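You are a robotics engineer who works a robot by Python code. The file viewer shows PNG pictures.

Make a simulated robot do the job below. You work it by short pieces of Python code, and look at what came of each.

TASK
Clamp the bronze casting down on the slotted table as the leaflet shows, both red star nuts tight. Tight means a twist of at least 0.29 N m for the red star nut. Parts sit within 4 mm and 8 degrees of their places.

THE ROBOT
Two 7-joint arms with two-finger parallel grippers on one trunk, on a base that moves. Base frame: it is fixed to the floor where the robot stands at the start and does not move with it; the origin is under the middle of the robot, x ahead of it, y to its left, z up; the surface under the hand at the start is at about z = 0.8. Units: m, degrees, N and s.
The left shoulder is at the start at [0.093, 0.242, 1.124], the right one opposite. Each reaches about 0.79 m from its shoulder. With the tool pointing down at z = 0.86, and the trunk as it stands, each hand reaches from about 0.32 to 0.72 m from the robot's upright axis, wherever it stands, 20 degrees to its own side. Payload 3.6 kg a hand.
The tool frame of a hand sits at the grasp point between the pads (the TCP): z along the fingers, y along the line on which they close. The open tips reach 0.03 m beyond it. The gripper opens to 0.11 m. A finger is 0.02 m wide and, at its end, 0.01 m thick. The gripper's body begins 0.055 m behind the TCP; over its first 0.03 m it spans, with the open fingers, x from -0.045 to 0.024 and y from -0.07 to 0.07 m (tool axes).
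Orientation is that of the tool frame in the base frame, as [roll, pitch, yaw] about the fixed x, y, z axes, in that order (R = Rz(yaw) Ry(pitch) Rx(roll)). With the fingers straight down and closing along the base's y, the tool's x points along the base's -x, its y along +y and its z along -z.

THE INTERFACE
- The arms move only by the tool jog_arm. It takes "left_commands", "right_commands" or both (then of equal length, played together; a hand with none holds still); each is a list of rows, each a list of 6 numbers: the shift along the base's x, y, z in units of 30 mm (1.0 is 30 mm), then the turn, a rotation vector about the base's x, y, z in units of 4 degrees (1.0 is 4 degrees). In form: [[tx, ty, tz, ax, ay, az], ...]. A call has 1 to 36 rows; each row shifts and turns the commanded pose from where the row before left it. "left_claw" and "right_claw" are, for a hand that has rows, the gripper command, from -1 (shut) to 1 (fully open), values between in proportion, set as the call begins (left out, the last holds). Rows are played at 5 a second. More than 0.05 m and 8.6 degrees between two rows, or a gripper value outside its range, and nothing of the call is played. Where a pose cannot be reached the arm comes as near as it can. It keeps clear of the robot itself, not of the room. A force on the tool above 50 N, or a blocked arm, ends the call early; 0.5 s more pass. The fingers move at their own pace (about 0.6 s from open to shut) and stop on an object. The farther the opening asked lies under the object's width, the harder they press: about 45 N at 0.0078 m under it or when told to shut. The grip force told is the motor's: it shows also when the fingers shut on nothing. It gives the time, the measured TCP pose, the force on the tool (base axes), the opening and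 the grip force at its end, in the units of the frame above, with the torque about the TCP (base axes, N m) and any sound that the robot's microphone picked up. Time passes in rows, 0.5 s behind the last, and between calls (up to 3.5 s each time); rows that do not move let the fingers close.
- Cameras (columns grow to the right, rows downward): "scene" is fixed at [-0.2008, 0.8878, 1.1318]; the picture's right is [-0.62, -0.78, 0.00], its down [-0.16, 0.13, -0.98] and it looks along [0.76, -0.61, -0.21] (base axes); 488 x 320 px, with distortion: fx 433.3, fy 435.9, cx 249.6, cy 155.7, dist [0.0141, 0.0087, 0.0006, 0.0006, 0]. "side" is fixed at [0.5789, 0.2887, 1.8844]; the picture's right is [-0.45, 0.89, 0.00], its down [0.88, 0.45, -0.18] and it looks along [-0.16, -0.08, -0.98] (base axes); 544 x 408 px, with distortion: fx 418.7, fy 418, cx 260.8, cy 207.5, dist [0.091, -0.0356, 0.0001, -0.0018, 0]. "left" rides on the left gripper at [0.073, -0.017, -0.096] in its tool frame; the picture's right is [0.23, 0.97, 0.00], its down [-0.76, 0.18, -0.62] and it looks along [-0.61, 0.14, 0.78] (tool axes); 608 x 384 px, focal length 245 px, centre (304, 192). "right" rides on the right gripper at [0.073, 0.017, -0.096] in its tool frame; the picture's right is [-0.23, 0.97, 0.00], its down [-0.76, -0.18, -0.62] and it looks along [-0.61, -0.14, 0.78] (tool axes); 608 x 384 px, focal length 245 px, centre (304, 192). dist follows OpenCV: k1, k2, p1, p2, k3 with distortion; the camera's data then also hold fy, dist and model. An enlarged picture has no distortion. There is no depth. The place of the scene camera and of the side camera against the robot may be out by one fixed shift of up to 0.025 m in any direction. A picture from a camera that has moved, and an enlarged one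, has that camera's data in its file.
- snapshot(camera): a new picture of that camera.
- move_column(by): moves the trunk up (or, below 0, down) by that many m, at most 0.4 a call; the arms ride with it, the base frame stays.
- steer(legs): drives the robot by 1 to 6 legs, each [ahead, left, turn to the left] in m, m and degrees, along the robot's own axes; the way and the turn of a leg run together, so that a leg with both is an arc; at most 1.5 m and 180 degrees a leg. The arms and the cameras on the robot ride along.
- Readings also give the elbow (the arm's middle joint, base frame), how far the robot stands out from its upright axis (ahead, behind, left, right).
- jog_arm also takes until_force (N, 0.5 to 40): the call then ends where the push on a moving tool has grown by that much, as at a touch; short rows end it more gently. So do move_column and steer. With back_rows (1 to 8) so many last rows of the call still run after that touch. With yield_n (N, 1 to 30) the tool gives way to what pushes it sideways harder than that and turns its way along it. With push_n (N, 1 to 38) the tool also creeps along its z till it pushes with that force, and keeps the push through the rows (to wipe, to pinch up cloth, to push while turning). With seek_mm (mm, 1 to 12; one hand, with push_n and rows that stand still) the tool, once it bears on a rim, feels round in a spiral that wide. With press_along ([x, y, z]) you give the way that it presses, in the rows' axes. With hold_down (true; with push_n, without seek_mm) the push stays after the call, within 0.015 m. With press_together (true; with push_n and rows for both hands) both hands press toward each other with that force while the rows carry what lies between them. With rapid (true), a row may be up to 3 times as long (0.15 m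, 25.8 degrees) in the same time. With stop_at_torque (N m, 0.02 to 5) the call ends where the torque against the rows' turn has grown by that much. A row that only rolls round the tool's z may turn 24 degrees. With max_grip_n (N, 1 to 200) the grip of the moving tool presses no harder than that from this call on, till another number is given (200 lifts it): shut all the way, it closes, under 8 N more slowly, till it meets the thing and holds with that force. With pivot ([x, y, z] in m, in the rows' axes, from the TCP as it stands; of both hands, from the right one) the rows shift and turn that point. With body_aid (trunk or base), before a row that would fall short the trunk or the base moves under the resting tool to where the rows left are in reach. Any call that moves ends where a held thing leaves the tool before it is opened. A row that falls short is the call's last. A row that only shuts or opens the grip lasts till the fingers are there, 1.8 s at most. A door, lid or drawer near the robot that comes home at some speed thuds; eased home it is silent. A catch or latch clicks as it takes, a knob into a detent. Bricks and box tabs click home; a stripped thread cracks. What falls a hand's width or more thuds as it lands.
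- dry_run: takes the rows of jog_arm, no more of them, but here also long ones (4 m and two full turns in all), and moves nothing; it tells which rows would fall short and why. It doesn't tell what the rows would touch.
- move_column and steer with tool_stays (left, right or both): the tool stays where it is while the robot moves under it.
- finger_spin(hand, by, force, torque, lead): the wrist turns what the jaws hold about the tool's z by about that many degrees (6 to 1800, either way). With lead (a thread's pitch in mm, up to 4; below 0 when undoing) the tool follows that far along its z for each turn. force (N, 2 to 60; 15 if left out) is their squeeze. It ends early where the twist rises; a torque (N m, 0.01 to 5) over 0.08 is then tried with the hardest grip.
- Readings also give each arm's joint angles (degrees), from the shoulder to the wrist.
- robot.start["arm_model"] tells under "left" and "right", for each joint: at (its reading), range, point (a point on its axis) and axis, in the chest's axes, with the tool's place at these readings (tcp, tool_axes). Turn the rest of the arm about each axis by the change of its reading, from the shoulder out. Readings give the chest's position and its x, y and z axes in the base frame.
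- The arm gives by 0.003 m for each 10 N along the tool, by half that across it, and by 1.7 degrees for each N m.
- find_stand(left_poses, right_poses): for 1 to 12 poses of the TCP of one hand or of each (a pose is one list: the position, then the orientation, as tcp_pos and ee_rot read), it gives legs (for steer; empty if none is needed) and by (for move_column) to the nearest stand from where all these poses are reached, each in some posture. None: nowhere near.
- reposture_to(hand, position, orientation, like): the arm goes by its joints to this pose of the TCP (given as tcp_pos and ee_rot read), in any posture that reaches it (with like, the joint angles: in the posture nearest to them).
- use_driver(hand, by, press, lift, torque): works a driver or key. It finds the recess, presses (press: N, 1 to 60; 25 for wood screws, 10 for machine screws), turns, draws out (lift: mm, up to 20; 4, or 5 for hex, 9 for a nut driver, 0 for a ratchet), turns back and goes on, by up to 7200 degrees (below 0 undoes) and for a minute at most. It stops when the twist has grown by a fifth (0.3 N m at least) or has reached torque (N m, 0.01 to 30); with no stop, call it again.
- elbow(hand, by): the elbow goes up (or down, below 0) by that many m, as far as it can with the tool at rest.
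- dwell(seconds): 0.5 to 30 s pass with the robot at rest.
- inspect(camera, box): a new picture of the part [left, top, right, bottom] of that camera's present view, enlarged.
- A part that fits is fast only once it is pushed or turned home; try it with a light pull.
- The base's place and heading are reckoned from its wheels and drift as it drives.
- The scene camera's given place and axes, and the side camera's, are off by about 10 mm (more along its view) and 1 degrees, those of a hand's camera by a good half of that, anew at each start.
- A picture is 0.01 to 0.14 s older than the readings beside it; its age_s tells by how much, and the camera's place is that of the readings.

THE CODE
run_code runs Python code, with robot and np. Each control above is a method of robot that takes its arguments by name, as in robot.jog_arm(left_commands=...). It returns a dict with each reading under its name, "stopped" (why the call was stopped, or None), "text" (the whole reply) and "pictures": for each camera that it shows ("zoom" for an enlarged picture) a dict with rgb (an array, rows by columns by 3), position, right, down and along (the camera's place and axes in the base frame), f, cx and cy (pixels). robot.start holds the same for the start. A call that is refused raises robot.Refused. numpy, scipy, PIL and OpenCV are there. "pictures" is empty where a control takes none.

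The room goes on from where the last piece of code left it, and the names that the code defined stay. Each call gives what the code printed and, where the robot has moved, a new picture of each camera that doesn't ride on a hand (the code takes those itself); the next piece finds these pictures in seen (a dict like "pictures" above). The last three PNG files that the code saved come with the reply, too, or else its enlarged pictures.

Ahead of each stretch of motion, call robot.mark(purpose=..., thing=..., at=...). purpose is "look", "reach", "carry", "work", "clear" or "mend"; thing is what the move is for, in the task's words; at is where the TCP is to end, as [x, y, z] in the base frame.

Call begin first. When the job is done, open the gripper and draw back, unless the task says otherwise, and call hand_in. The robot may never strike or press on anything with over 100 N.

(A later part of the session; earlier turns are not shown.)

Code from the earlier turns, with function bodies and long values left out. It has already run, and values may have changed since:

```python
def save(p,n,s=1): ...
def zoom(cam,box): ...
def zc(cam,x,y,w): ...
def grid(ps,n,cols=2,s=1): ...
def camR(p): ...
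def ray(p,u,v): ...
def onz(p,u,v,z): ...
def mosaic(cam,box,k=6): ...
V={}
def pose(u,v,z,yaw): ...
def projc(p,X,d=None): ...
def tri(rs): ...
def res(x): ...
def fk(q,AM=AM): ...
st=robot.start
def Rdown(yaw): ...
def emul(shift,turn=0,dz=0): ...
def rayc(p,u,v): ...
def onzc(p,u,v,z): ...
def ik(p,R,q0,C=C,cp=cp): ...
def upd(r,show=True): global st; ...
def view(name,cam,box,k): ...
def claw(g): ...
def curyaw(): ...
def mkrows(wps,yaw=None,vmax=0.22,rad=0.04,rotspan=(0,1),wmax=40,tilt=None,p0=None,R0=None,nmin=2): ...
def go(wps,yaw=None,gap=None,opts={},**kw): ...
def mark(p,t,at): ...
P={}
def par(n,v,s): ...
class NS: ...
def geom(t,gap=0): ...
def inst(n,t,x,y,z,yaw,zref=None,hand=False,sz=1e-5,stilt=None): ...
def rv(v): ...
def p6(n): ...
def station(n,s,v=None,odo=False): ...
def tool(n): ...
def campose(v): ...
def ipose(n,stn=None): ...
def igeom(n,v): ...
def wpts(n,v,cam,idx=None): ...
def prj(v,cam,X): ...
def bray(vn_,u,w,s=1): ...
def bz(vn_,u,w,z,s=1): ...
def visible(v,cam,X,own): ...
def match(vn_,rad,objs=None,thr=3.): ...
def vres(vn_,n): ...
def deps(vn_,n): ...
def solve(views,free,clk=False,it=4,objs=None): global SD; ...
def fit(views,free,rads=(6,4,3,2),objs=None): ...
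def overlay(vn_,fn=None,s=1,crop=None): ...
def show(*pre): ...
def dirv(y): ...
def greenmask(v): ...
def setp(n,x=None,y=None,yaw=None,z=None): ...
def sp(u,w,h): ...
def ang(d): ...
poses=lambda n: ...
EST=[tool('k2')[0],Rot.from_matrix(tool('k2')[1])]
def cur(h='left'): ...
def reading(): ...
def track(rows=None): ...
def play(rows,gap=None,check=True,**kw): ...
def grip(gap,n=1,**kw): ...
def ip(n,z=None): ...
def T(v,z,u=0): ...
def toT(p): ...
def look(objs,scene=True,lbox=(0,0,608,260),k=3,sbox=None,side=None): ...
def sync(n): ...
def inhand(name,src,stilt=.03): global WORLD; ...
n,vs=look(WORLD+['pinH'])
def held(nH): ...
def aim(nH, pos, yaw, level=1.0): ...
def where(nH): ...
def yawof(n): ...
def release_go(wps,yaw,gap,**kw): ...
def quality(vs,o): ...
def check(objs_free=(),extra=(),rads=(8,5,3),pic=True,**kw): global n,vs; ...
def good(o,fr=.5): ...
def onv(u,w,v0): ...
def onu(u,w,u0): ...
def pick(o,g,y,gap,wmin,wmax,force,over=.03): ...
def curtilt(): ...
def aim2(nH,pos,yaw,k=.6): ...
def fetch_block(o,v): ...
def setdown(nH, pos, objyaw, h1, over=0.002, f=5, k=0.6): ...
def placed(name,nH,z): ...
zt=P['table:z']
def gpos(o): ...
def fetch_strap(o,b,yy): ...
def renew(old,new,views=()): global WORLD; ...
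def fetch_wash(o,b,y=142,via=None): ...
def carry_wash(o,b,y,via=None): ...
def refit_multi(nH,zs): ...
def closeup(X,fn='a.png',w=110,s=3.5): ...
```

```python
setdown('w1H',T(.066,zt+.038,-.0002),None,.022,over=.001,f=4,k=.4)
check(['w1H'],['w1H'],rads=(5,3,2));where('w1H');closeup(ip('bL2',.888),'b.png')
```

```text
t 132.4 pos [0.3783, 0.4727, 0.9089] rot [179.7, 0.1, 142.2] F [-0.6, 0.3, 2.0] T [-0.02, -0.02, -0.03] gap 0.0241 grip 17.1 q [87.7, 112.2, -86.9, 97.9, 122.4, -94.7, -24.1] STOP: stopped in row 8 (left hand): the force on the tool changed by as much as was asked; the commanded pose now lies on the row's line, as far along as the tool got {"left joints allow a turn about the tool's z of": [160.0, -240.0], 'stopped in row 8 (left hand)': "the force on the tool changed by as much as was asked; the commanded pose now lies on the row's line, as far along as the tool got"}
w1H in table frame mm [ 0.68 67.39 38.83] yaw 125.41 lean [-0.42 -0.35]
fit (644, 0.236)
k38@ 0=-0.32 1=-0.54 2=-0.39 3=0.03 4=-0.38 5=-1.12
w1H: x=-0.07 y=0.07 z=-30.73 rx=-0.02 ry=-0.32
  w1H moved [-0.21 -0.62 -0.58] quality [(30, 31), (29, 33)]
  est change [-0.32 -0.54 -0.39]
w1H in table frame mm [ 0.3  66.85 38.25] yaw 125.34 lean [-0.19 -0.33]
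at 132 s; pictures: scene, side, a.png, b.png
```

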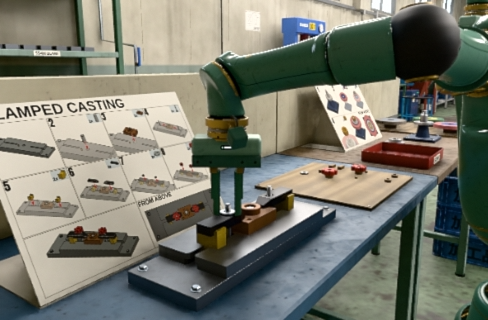

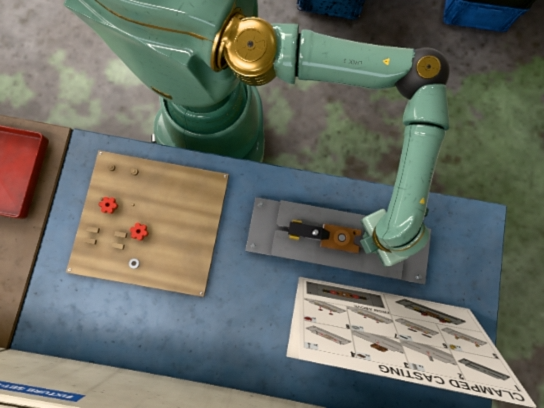

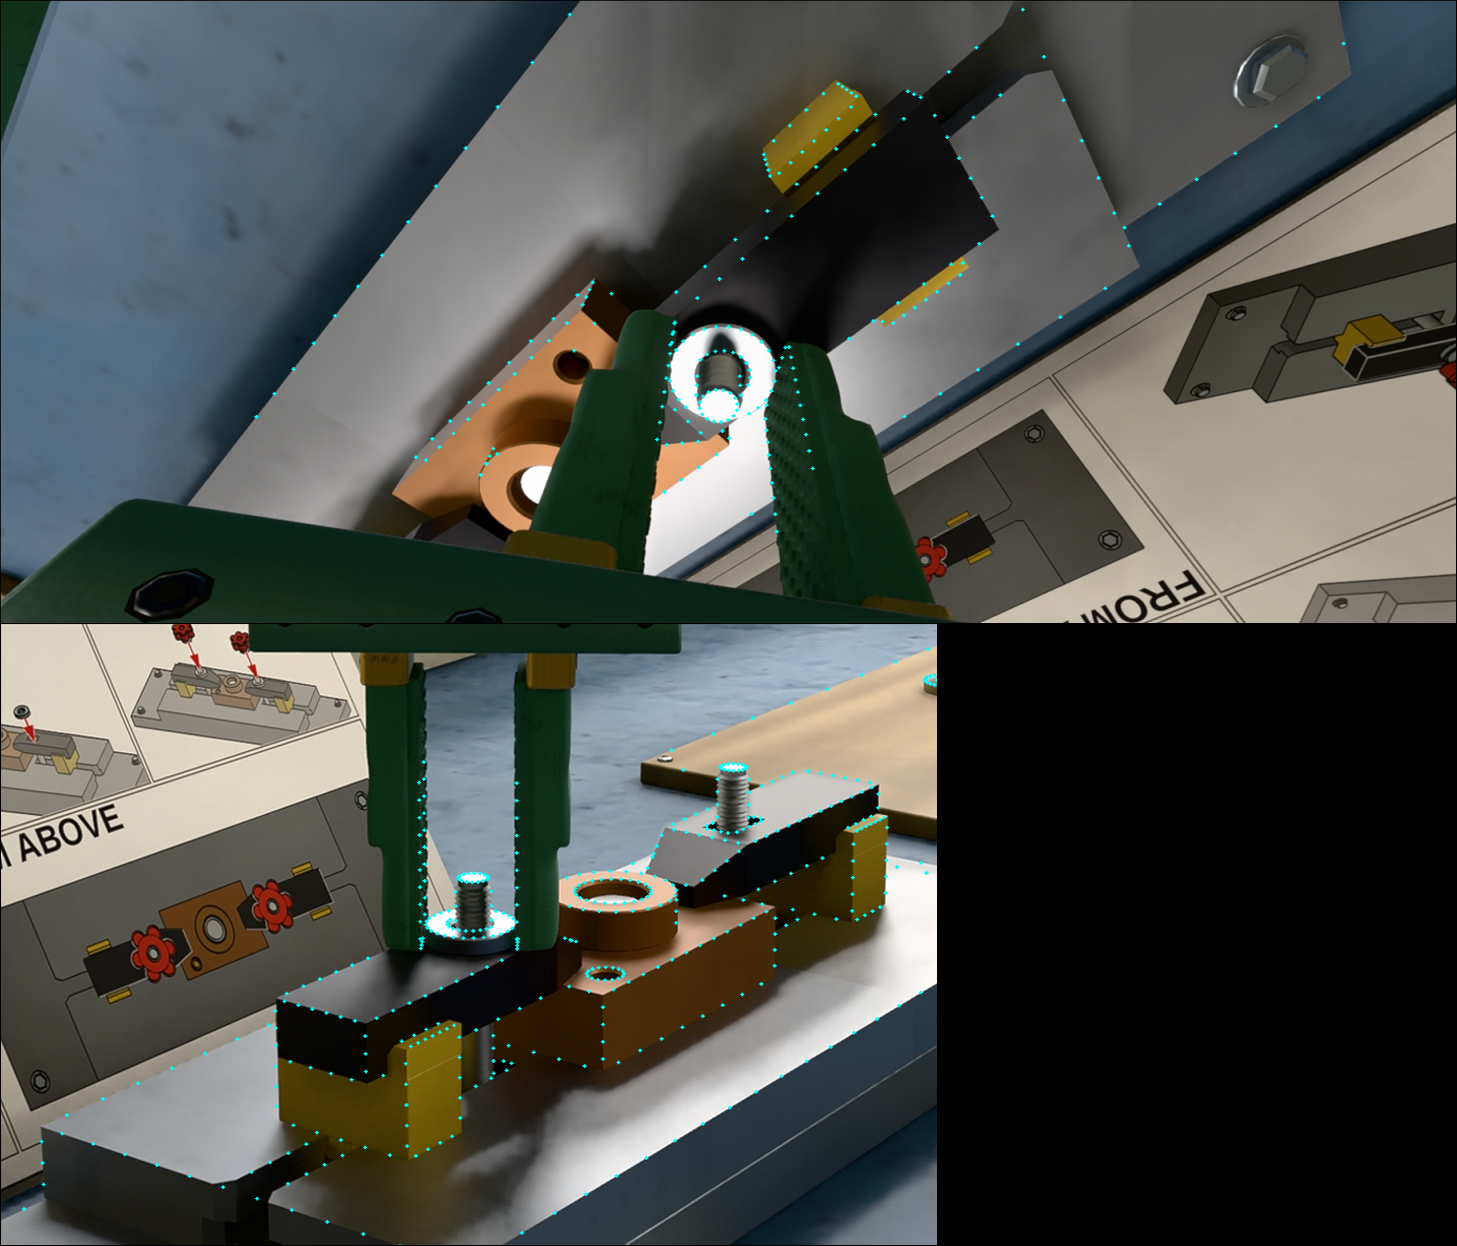

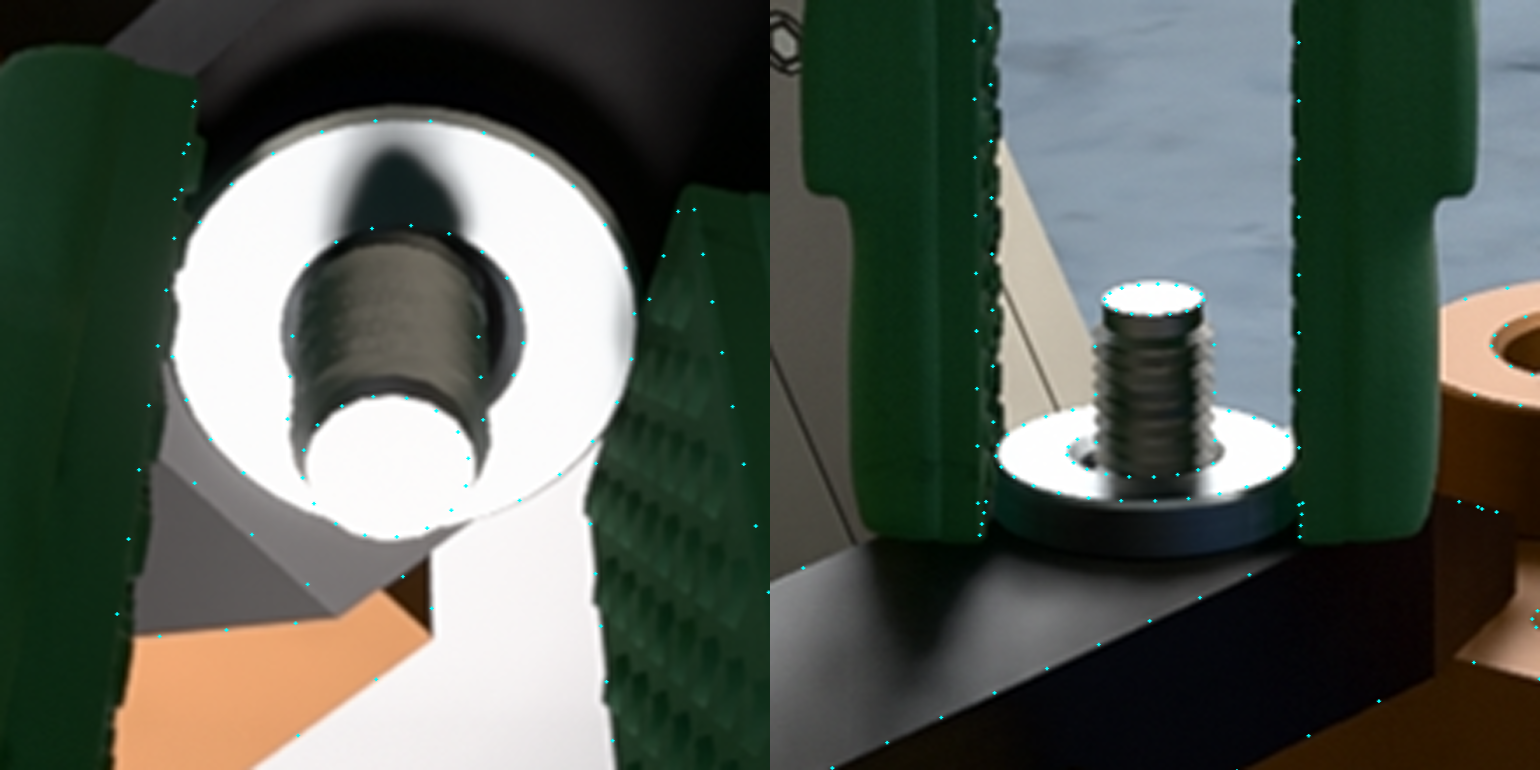

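```python
placed('wL','w1H',.038)
def release_go(wps,yaw,gap,ease=0.,**kw):
    p,R=cur();p[2]+=ease
    return play(([[0,0,ease/.03,0,0,0]] if ease else [])+[[0.]*6]+mkrows(wps,yaw,p0=p,R0=R,**kw),gap)
o='w2';y=142
p,R=cur();zg=P['board:z']+.0312;g=ip(o,zg);mark('reach','washer',g)
release_go([[p[0],p[1],.965],ip(o,.93),g+[0,0,.025]],y,.044,ease=.001,rad=[.025,.04],rotspan=(.15,.92),vmax=.22)
check([o]);good(o)
g=ip(o,zg);go([g+[0,0,.015],g],y,vmax=.06,rad=.004)
check([o]);good(o);e=(EST[0]-ip(o,zg))*1000;print('grasp err',e);assert np.linalg.norm(e)<3
carry_wash(o,'bR',y)
refit_multi('w2H',[-.030,-.0305,-.031,-.0315,-.032]);closeup(ip('bR',.897),'b.png')
```

```text
t 136.9 pos [0.6832, -0.0198, 0.8639] rot [-179.7, -0.1, 141.6] F [-0.6, -0.8, -0.3] T [0.02, 0.02, -0.01] gap 0.0438 grip 0.0 q [82.9, 26.1, -73.0, 80.0, 111.2, -116.9, 51.3] STOP: None {"left joints allow a turn about the tool's z of": [240.0, -130.0]}
  read-pred mm [ 0.17 -1.5  -1.62] deg [-0.13  0.21 -0.39]
fit (618, 0.254)
k39@ 0=-0.35 1=0.45 2=0.43 3=0.04 4=0.42 5=-0.03
w2: x=682.84 y=-18.57
  w2 moved [-0.05 -0.21  0.  ] quality [(46, 48), (34, 48)]
  est change [-0.35  0.45  0.43]
t 138.1 pos [0.683, -0.0182, 0.8389] rot [-179.8, -0.2, 142.2] F [-0.1, -0.1, 0.4] T [0.01, 0.02, -0.02] gap 0.0438 grip 0.0 q [80.2, 25.5, -72.9, 78.2, 107.5, -114.0, 49.0] STOP: None {"left joints allow a turn about the tool's z of": [230.0, -130.0]}
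  read-pred mm [ 1.38  0.57 -0.63] deg [-0.07  0.28  0.21]
fit (649, 0.246)
k40@ 0=-0.46 1=-0.19 2=0.71 3=0.05 4=0.39 5=0.28
w2: x=682.85 y=-18.58
  w2 moved [ 0.   -0.01  0.  ] quality [(48, 48), (38, 48)]
  est change [-0.46 -0.19  0.71]
grasp err [0.9105 0.3923 0.0773]
t 139.9 pos [0.6825, -0.0182, 0.8392] rot [179.9, 0.1, 142.2] F [-1.0, 0.6, 1.1] T [0.0, 0.01, -0.01] gap 0.0236 grip 16.1 q [80.2, 25.7, -72.9, 78.8, 107.1, -113.8, 49.2] STOP: None {'left_mean force': [0.03, 0.07, 1.15], 'right_mean force': [0.25, -0.35, 0.03], "left joints allow a turn about the tool's z of": [230.0, -130.0]}
  read-pred mm [-0.09  0.25 -0.25] deg [ 0.03 -0.44 -0.02]
w2H: x=0.15 y=0.00 z=-30.98 rx=0.00 ry=0.00
t 143.5 pos [0.4154, 0.3475, 0.9367] rot [-180.0, 0.1, 142.2] F [-1.0, 0.7, -0.5] T [-0.01, 0.03, -0.01] gap 0.0236 grip 15.6 q [84.3, 108.9, -76.9, 120.4, 124.6, -101.4, 5.4] STOP: None {"left joints allow a turn about the tool's z of": [180.0, -220.0]}
  read-pred mm [-1.11  1.39  0.77] deg [-0.03 -0.08  0.19]
fit (778, 0.236)
k41@ 0=0.66 1=-0.99 2=0.54 3=-0.85 4=0.78 5=-0.67
w2H: x=0.12 y=-0.02 z=-31.32 rx=-0.06 ry=-0.12
  w2H moved [ 0.67 -1.02  0.2 ] quality [(43, 43), (45, 46)]
  est change [ 0.66 -0.99  0.54]
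w2H in table frame mm [  0.55 -65.34  65.96] yaw 125.41 lean [ 0.01 -0.05]
bolt [  0.8278 -65.7893 -20.    ] [(0, 0), (19, 24)]
w2H: x=0.12 y=-0.02 z=-31.32 rx=-0.08 ry=-0.12
[(43, 43), (45, 46)]
w2H in table frame mm [  0.55 -65.34  65.96] yaw 125.41 lean [-0.01 -0.06]
at 144 s; pictures: scene, side, a.png, b.png
```

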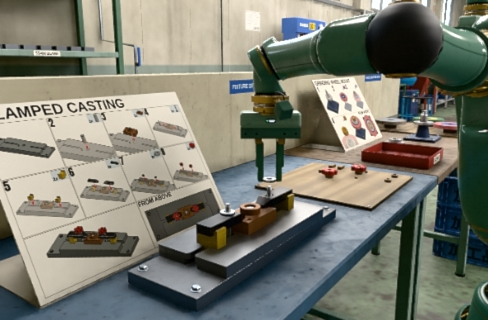

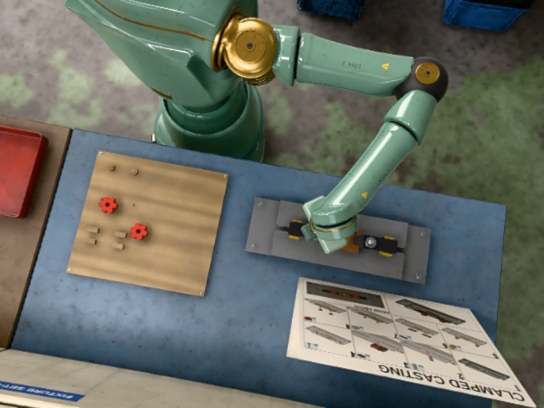

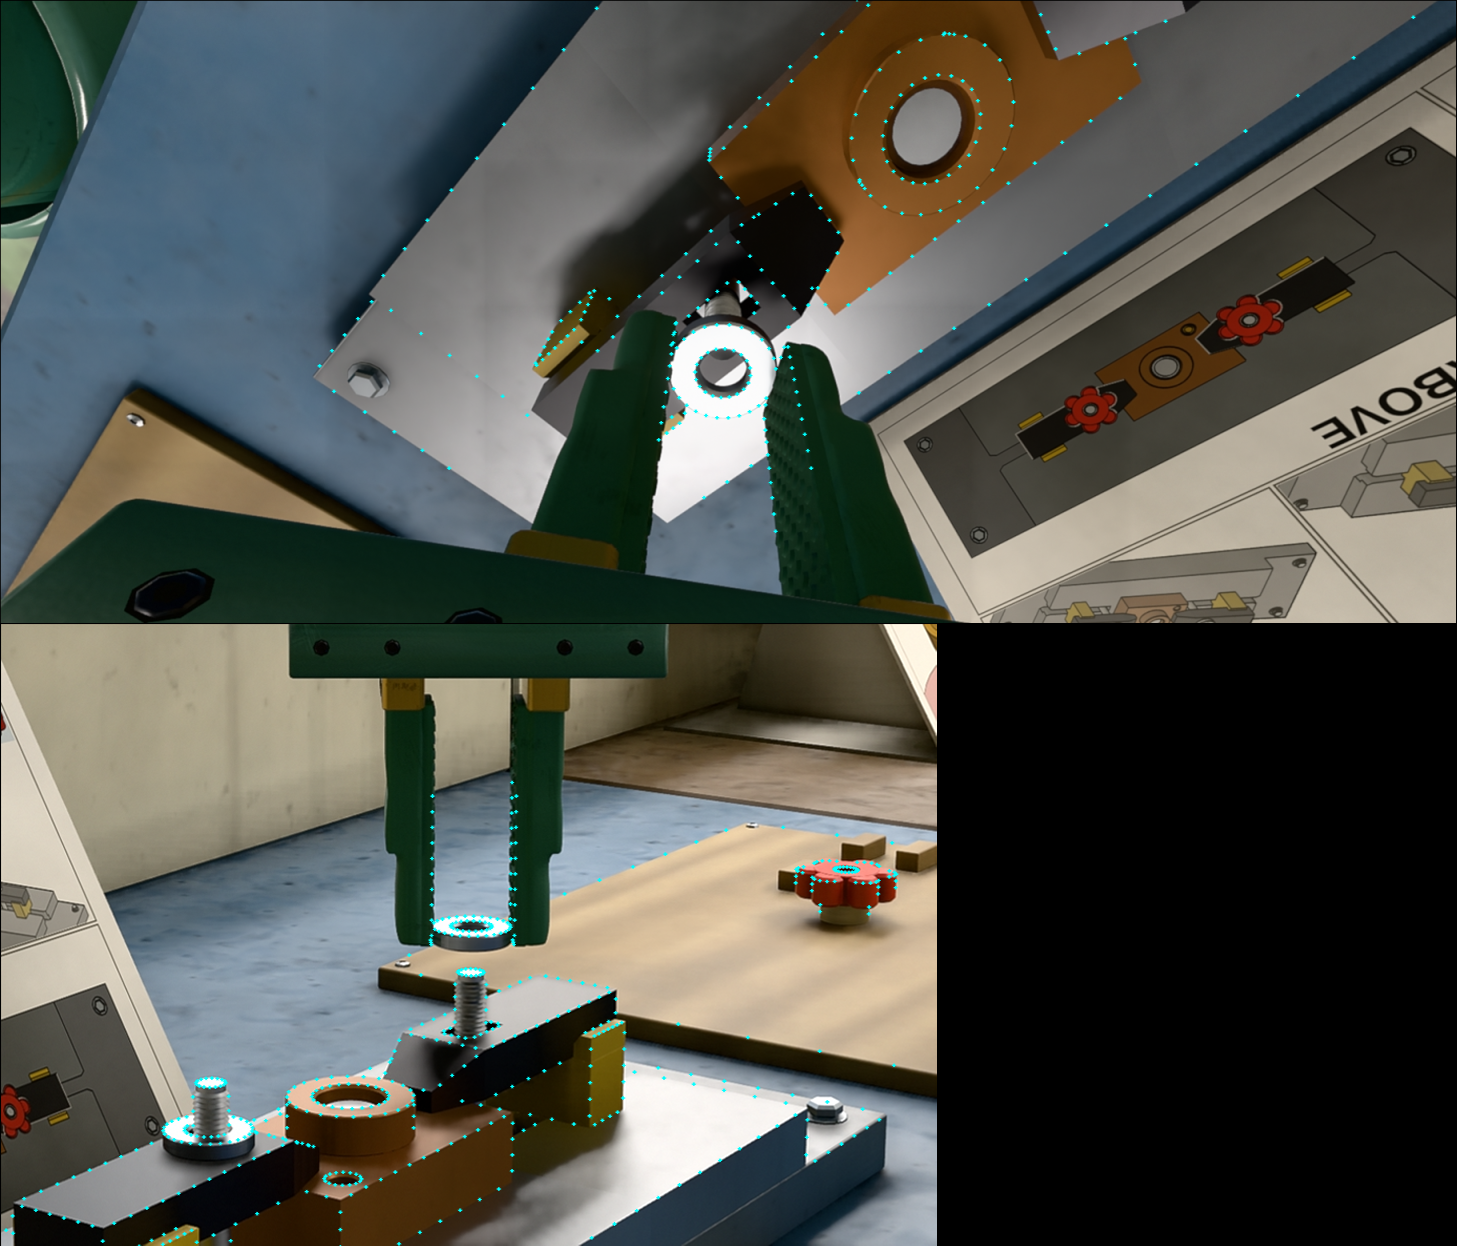

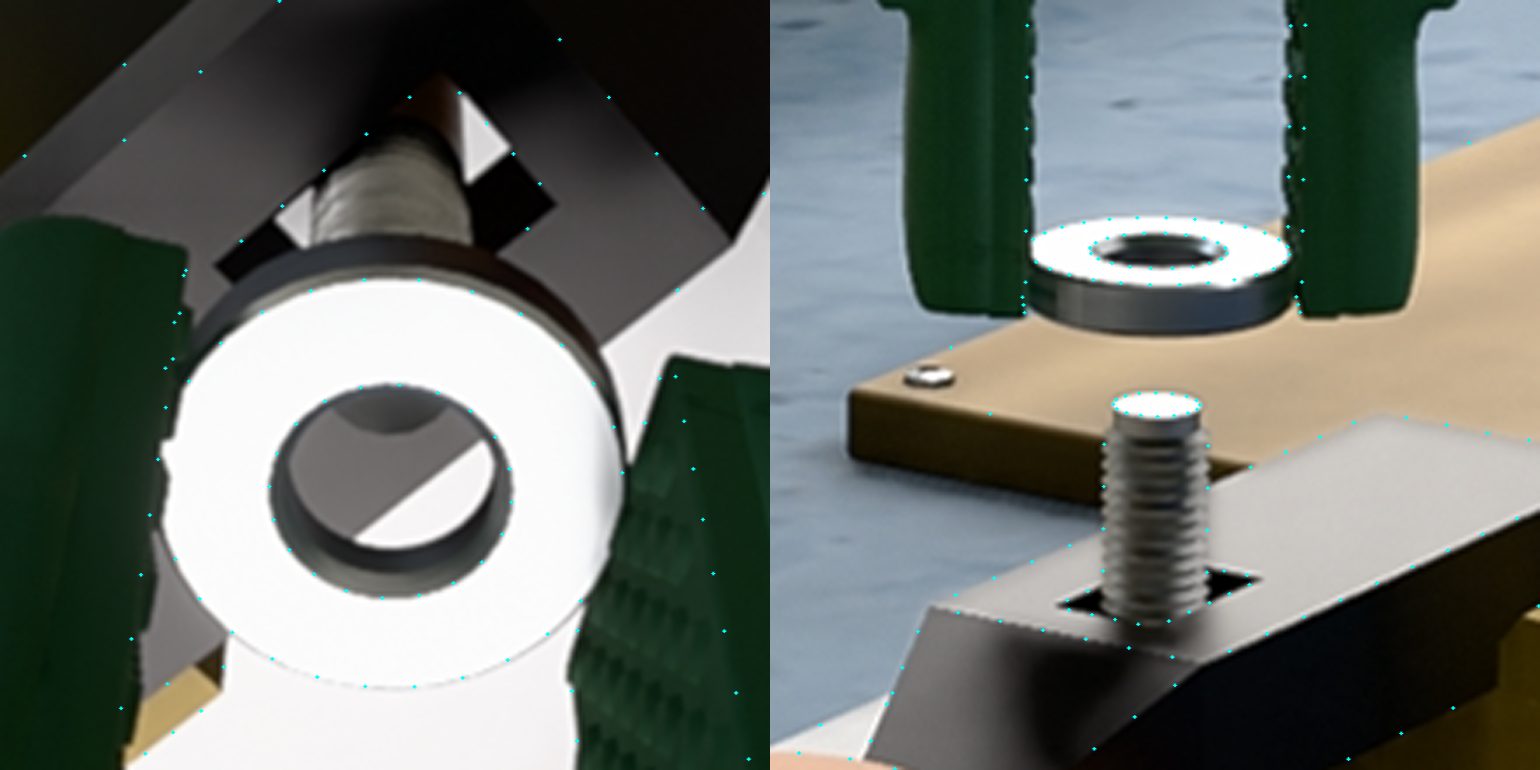

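```python
setdown('w2H',T(-.0657,zt+.038,.0007),None,.022,over=.001,f=4,k=.4)
check(['w2H'],['w2H'],rads=(5,3,2));where('w2H');closeup(ip('bR',.888),'b.png')
grid([zc('scene',328,172,30),zc('scene',358,170,30),zc('side',139,231,30),zc('side',107,205,30)],'c.png',2,1.3)
```

```text
t 145.9 pos [0.4188, 0.3455, 0.9076] rot [179.9, 0.1, 142.2] F [1.2, 0.4, 1.7] T [0.01, -0.08, 0.0] gap 0.0236 grip 16.0 q [83.1, 107.9, -81.2, 120.1, 119.0, -94.9, 3.2] STOP: stopped in row 8 (left hand): the force on the tool changed by as much as was asked; the commanded pose now lies on the row's line, as far along as the tool got {"left joints allow a turn about the tool's z of": [180.0, -170.0], 'stopped in row 8 (left hand)': "the force on the tool changed by as much as was asked; the commanded pose now lies on the row's line, as far along as the tool got"}
w2H in table frame mm [  2.06 -66.38  37.69] yaw 125.45 lean [-0.14 -0.12]
fit (731, 0.239)
k42@ 0=-0.28 1=-0.03 2=0.09 3=-0.36 4=0.10 5=-0.14
w2H: x=0.17 y=0.06 z=-31.10 rx=0.15 ry=-0.05
  w2H moved [-0.37 -0.07  0.31] quality [(29, 29), (25, 27)]
  est change [-0.28 -0.03  0.09]
w2H in table frame mm [  1.69 -66.34  38.  ] yaw 125.44 lean [0.02 0.08]
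at 146 s; pictures: scene, side, a.png, b.png, c.png
```

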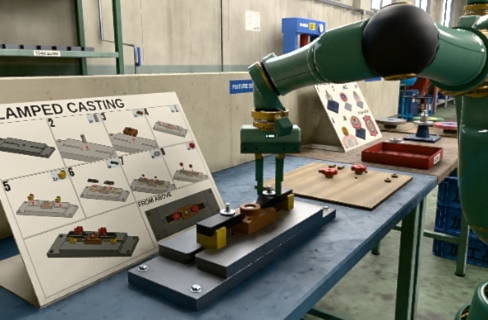

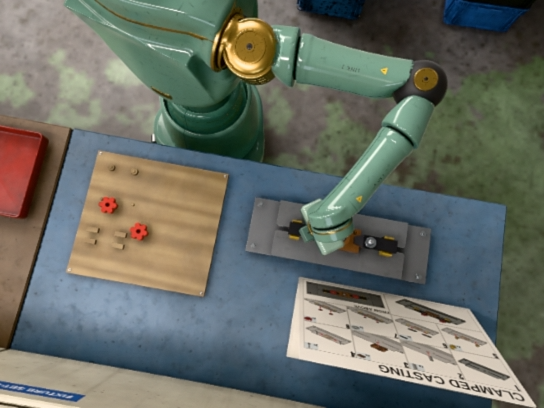

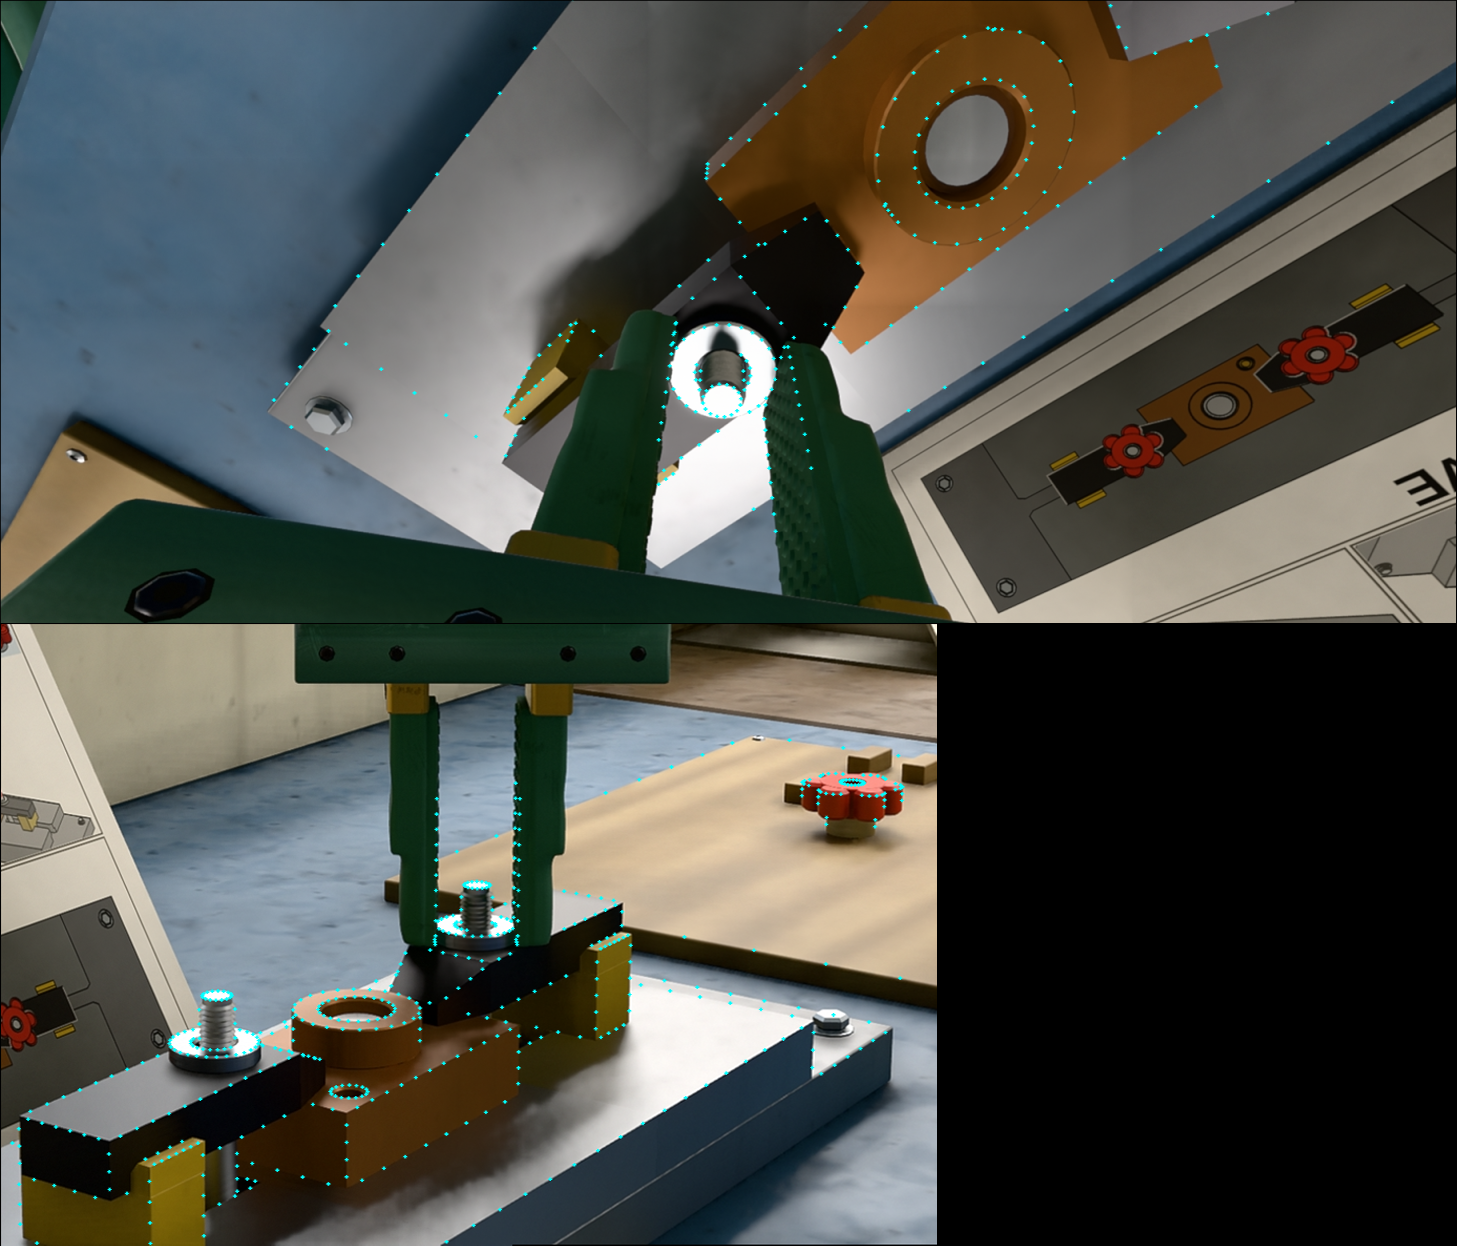

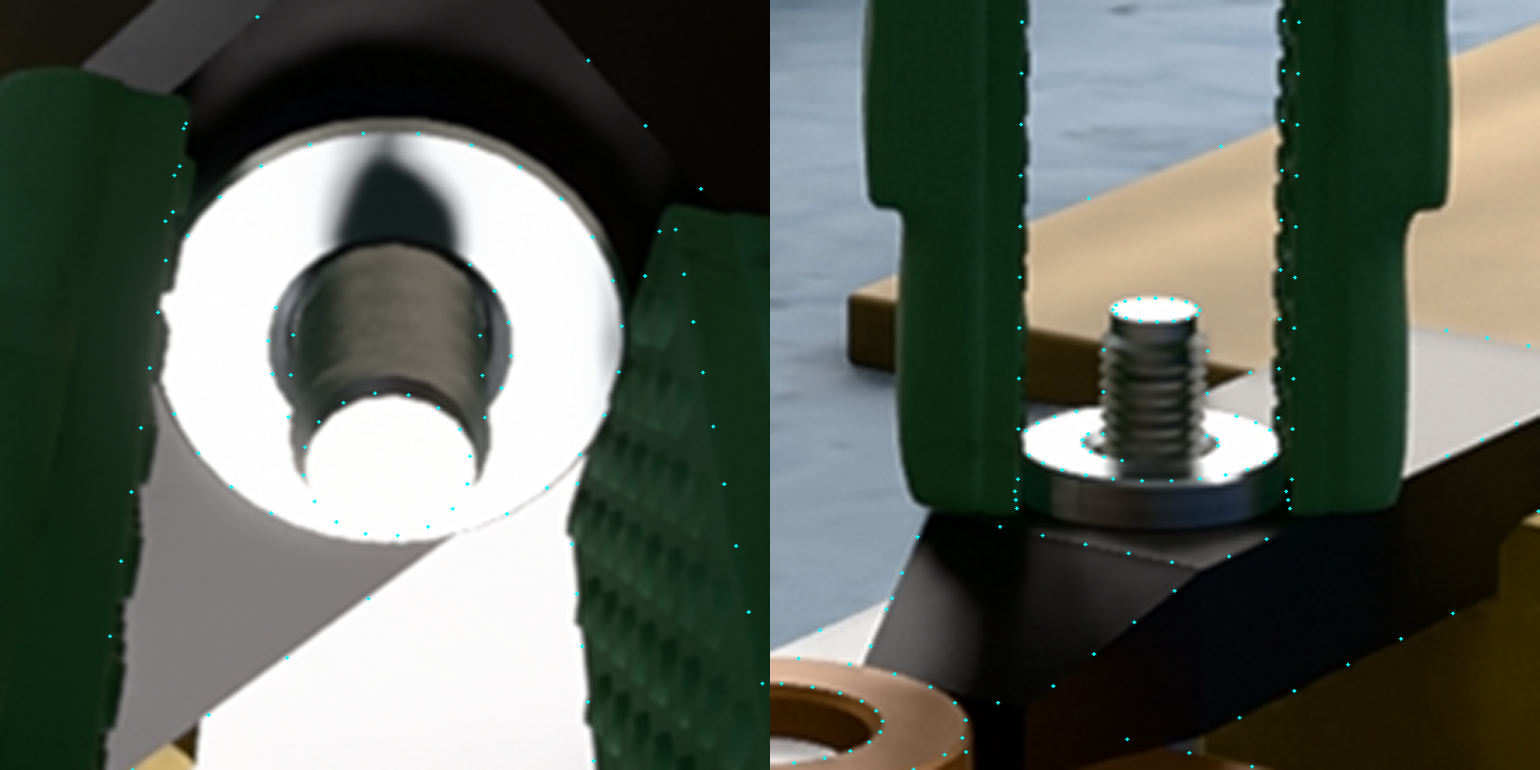

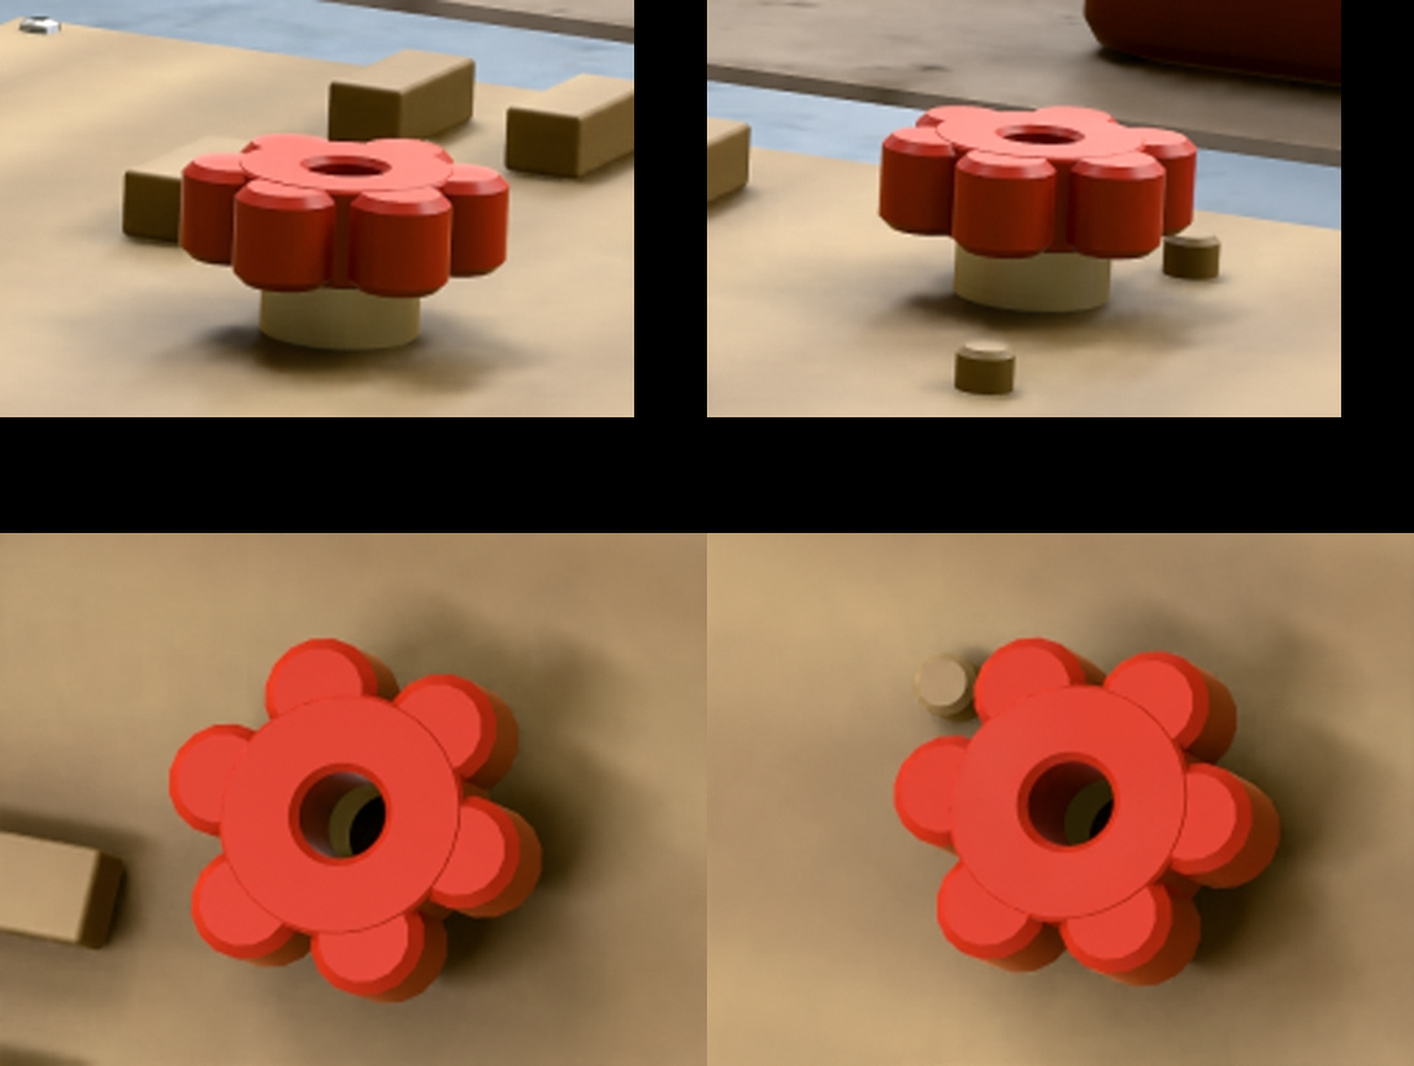

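```python
placed('wR','w2H',.038)
def fetch_nut(o,b,y,yy,ease=0.,zup=.96):
    p,R=cur();zg=P['board:z']+.038;g=ip(o,zg);mark('reach','red star nut',g)
    release_go([[p[0],p[1],zup],ip(o,zup-.025),g+[0,0,.035]],y,.062,ease=ease,rad=[.025,.04],rotspan=(.12,.92),vmax=.22)
    check([o]);good(o)
    pick(o,ip(o,zg),y,None,.037,.044,25,over=.022)
    p=cur()[0];e=aim(o+'H',ip(b,zt+.056+.010),yy)[0];mark('carry','red star nut',aim(o+'H',ip(b,zt+.053),yy)[0])
    go([[p[0],p[1],.96],[e[0],e[1],.975],e],yy,rad=[.07,.022],rotspan=(.08,.92),vmax=.22)
    check([o+'H'],[o+'H']);where(o+'H');print('bolt',toT(ip(b)),quality(vs,b));closeup(ip(b,.903),'b.png',130,3)
fetch_nut('n2','bL2',yawof('n2')+120,318,ease=.001)
```

```text
t 149.9 pos [0.6045, -0.0432, 0.8823] rot [-179.9, 0.0, -139.8] F [0.1, -0.4, 1.1] T [-0.01, 0.0, -0.01] gap 0.0612 grip 0.1 q [87.9, 31.9, -81.8, 101.4, 116.1, -113.8, 146.0] STOP: None {"left joints allow a turn about the tool's z of": [340.0, -30.0]}
  read-pred mm [-2.27  0.34 -0.73] deg [-0.06 -0.1  -0.28]
fit (457, 0.335)
k43@ 0=-0.15 1=-0.15 2=0.36 3=-0.18 4=0.22 5=-0.24
n2: x=607.49 y=-43.02 yaw=100.44
  n2 moved [-0.27  0.23  0.  ] quality [(59, 63), (44, 62)]
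  est change [-0.15 -0.15  0.36]
t 150.9 pos [0.6069, -0.0433, 0.85] rot [-179.8, 0.1, -139.4] F [-0.7, 1.7, 5.8] T [-0.14, -0.1, 0.01] gap 0.0615 grip 0.0 q [83.7, 31.3, -82.0, 99.3, 110.4, -110.6, 143.2] STOP: None {"left joints allow a turn about the tool's z of": [330.0, -30.0]}
  read-pred mm [ 0.37 -0.37  2.44] deg [-0.07 -0.18  0.2 ]
fit (441, 0.334)
k44@ 0=0.16 1=0.52 2=0.14 3=0.28 4=0.28 5=-0.09
n2: x=607.67 y=-43.13 yaw=100.42
  n2 moved [ 0.19 -0.11  0.  ] quality [(58, 63), (21, 30)]
  est change [0.16 0.52 0.14]
grasp err [0.5359 0.1538 2.5819]
Traceback (most recent call last):
  File "code43", line 10, in <module>
    fetch_nut('n2','bL2',yawof('n2')+120,318,ease=.001)
    ~~~~~~~~~^^^^^^^^^^^^^^^^^^^^^^^^^^^^^^^^^^^^^^^^^^
  File "code43", line 6, in fetch_nut
    pick(o,ip(o,zg),y,None,.037,.044,25,over=.022)
    ~~~~^^^^^^^^^^^^^^^^^^^^^^^^^^^^^^^^^^^^^^^^^^
  File "code24", line 4, in pick
    check([o]);good(o);e=(EST[0]-g)*1000;print('grasp err',e);assert np.linalg.norm(e)<2.5
                                                                     ^^^^^^^^^^^^^^^^^^^^^
AssertionError
at 151 s; pictures: scene, side, a.png
```

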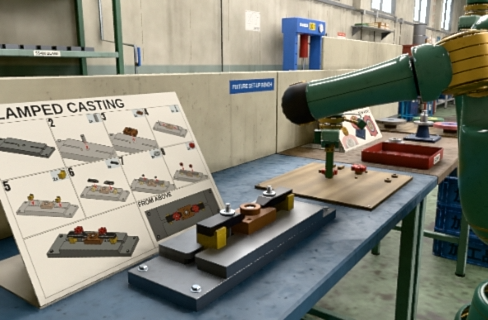

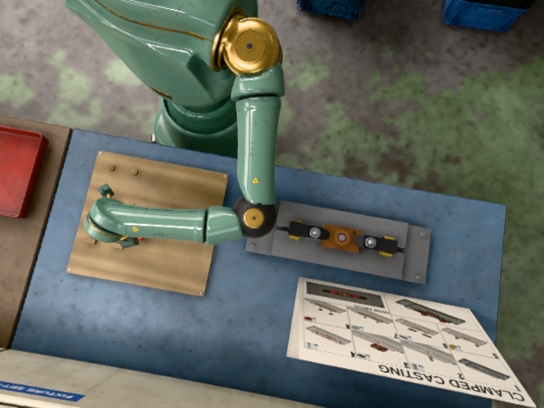

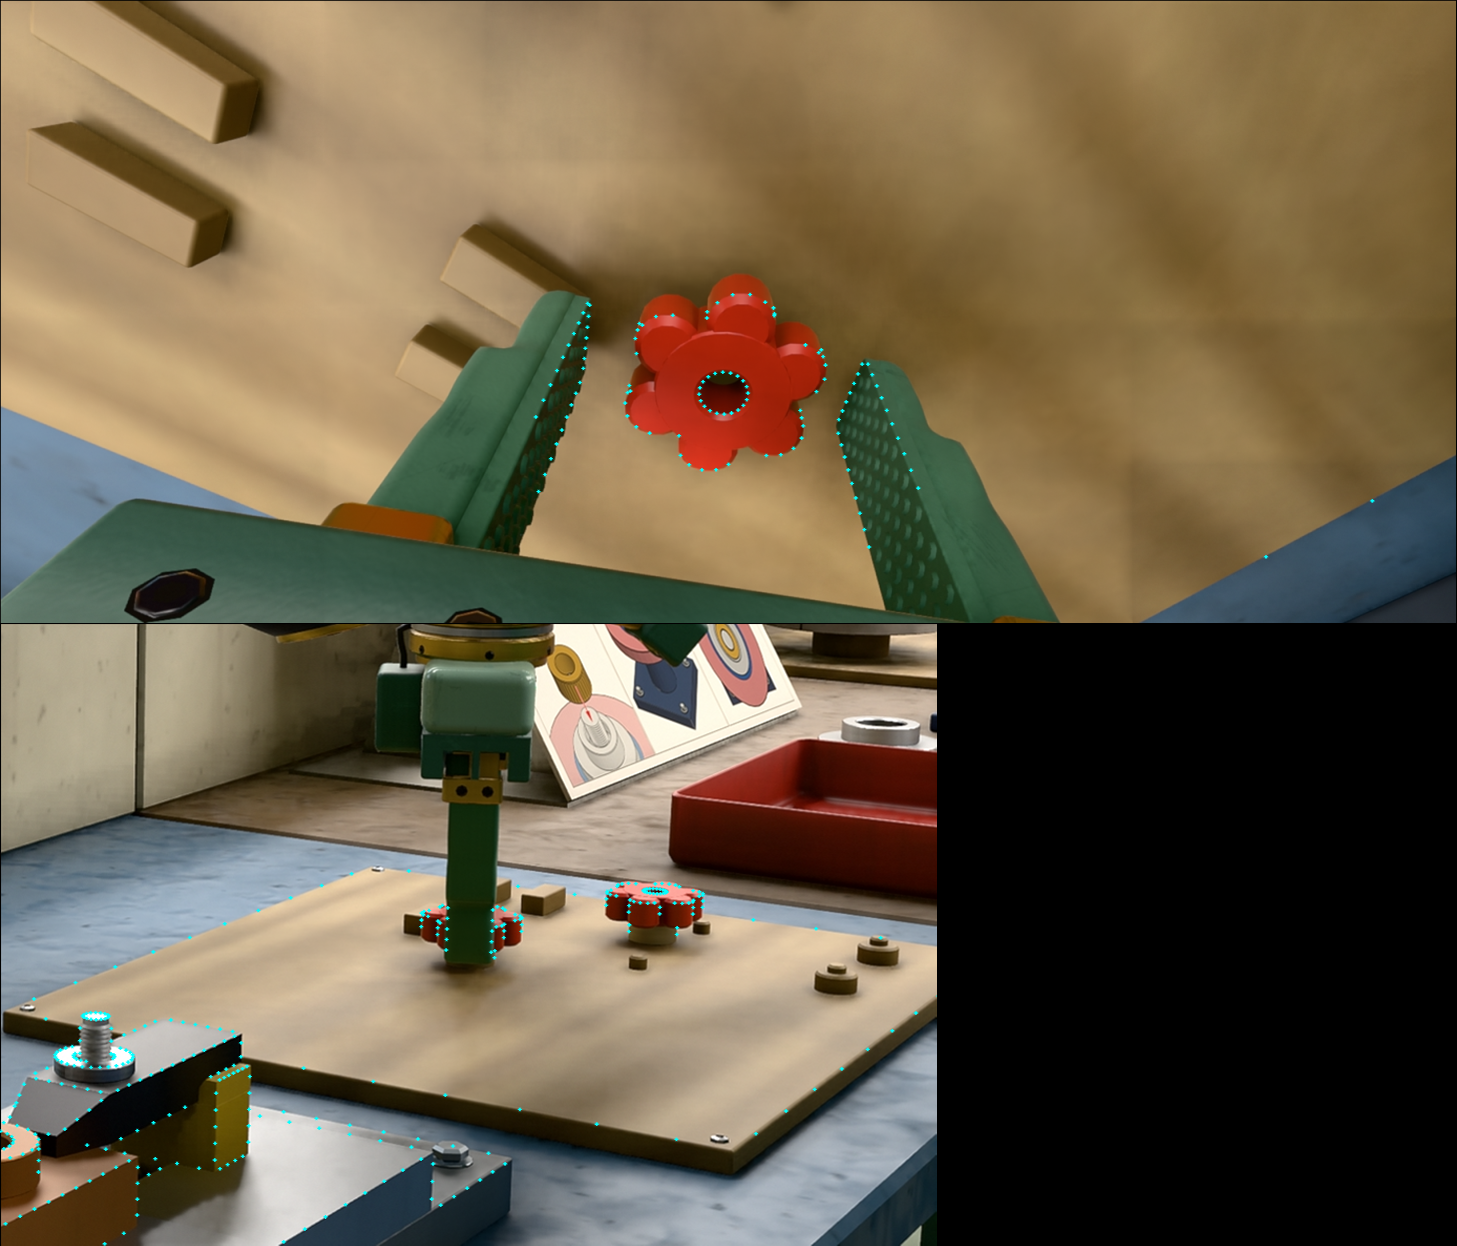

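```python
EST[0][2]-=.0026
play([[0,0,.003/.03,0,0,0]]+[[0.]*6]*2,0,check=False,max_grip_n=25)
if st['left_grasp_force']<10: upd(robot.dwell(seconds=.6))
assert .037<st['left_finger_gap']<.044
inhand('n2H','n2')
def carry_nut(o,b,yy):
    p=cur()[0];e=aim(o+'H',ip(b,zt+.056+.010),yy)[0];mark('carry','red star nut',aim(o+'H',ip(b,zt+.053),yy)[0])
    go([[p[0],p[1],.96],[e[0],e[1],.977],e],yy,rad=[.07,.022],rotspan=(.08,.92),vmax=.22)
    check([o+'H'],[o+'H']);where(o+'H');print('bolt',toT(ip(b)),quality(vs,b));closeup(ip(b,.903),'b.png',130,3)
carry_nut('n2','bL2',318)
```

```text
t 152.1 pos [0.6084, -0.0434, 0.8512] rot [180.0, -0.2, -139.5] F [1.3, 0.1, 1.8] T [0.05, -0.04, -0.01] gap 0.04 grip 18.2 q [84.1, 31.1, -82.2, 99.0, 111.2, -110.9, 143.2] STOP: None {'left_mean force': [-0.15, 0.36, -0.03], 'right_mean force': [-0.37, -0.14, -0.02], "left joints allow a turn about the tool's z of": [330.0, -30.0]}
  read-pred mm [ 1.05 -0.61  0.05] deg [-0.01  0.4  -0.12]
n2H: x=0.48 y=0.00 z=-41.01 yaw=-120.09 rx=0.00 ry=0.00
Traceback (most recent call last):
  File "code44", line 10, in <module>
    carry_nut('n2','bL2',318)
    ~~~~~~~~~^^^^^^^^^^^^^^^^
  File "code44", line 8, in carry_nut
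    go([[p[0],p[1],.96],[e[0],e[1],.977],e],yy,rad=[.07,.022],rotspan=(.08,.92),vmax=.22)
    ~~^^^^^^^^^^^^^^^^^^^^^^^^^^^^^^^^^^^^^^^^^^^^^^^^^^^^^^^^^^^^^^^^^^^^^^^^^^^^^^^^^^^
  File "code11", line 44, in go
    def go(wps,yaw=None,gap=None,opts={},**kw): return play(mkrows(wps,yaw,**kw),gap,**opts)
                                                       ~~~~^^^^^^^^^^^^^^^^^^^^^^^^^^^^^^^^^
  File "code14", line 23, in play
    if 'every row is in reach' not in d['text']: raise Exception(d['text'])
                                                 ^^^^^^^^^^^^^^^^^^^^^^^^^^
Exception: left hand would fall short: row 11, 12, 13, 14, 15, 16 (row 11: joint 3, 7 at its end (1 is at the shoulder); short by 0.026 m and 5.0 degrees; another posture of the arm reaches the last pose; with body_aid the robot looks for a place from which the rows are in reach)
at 152 s; pictures: scene, side
```

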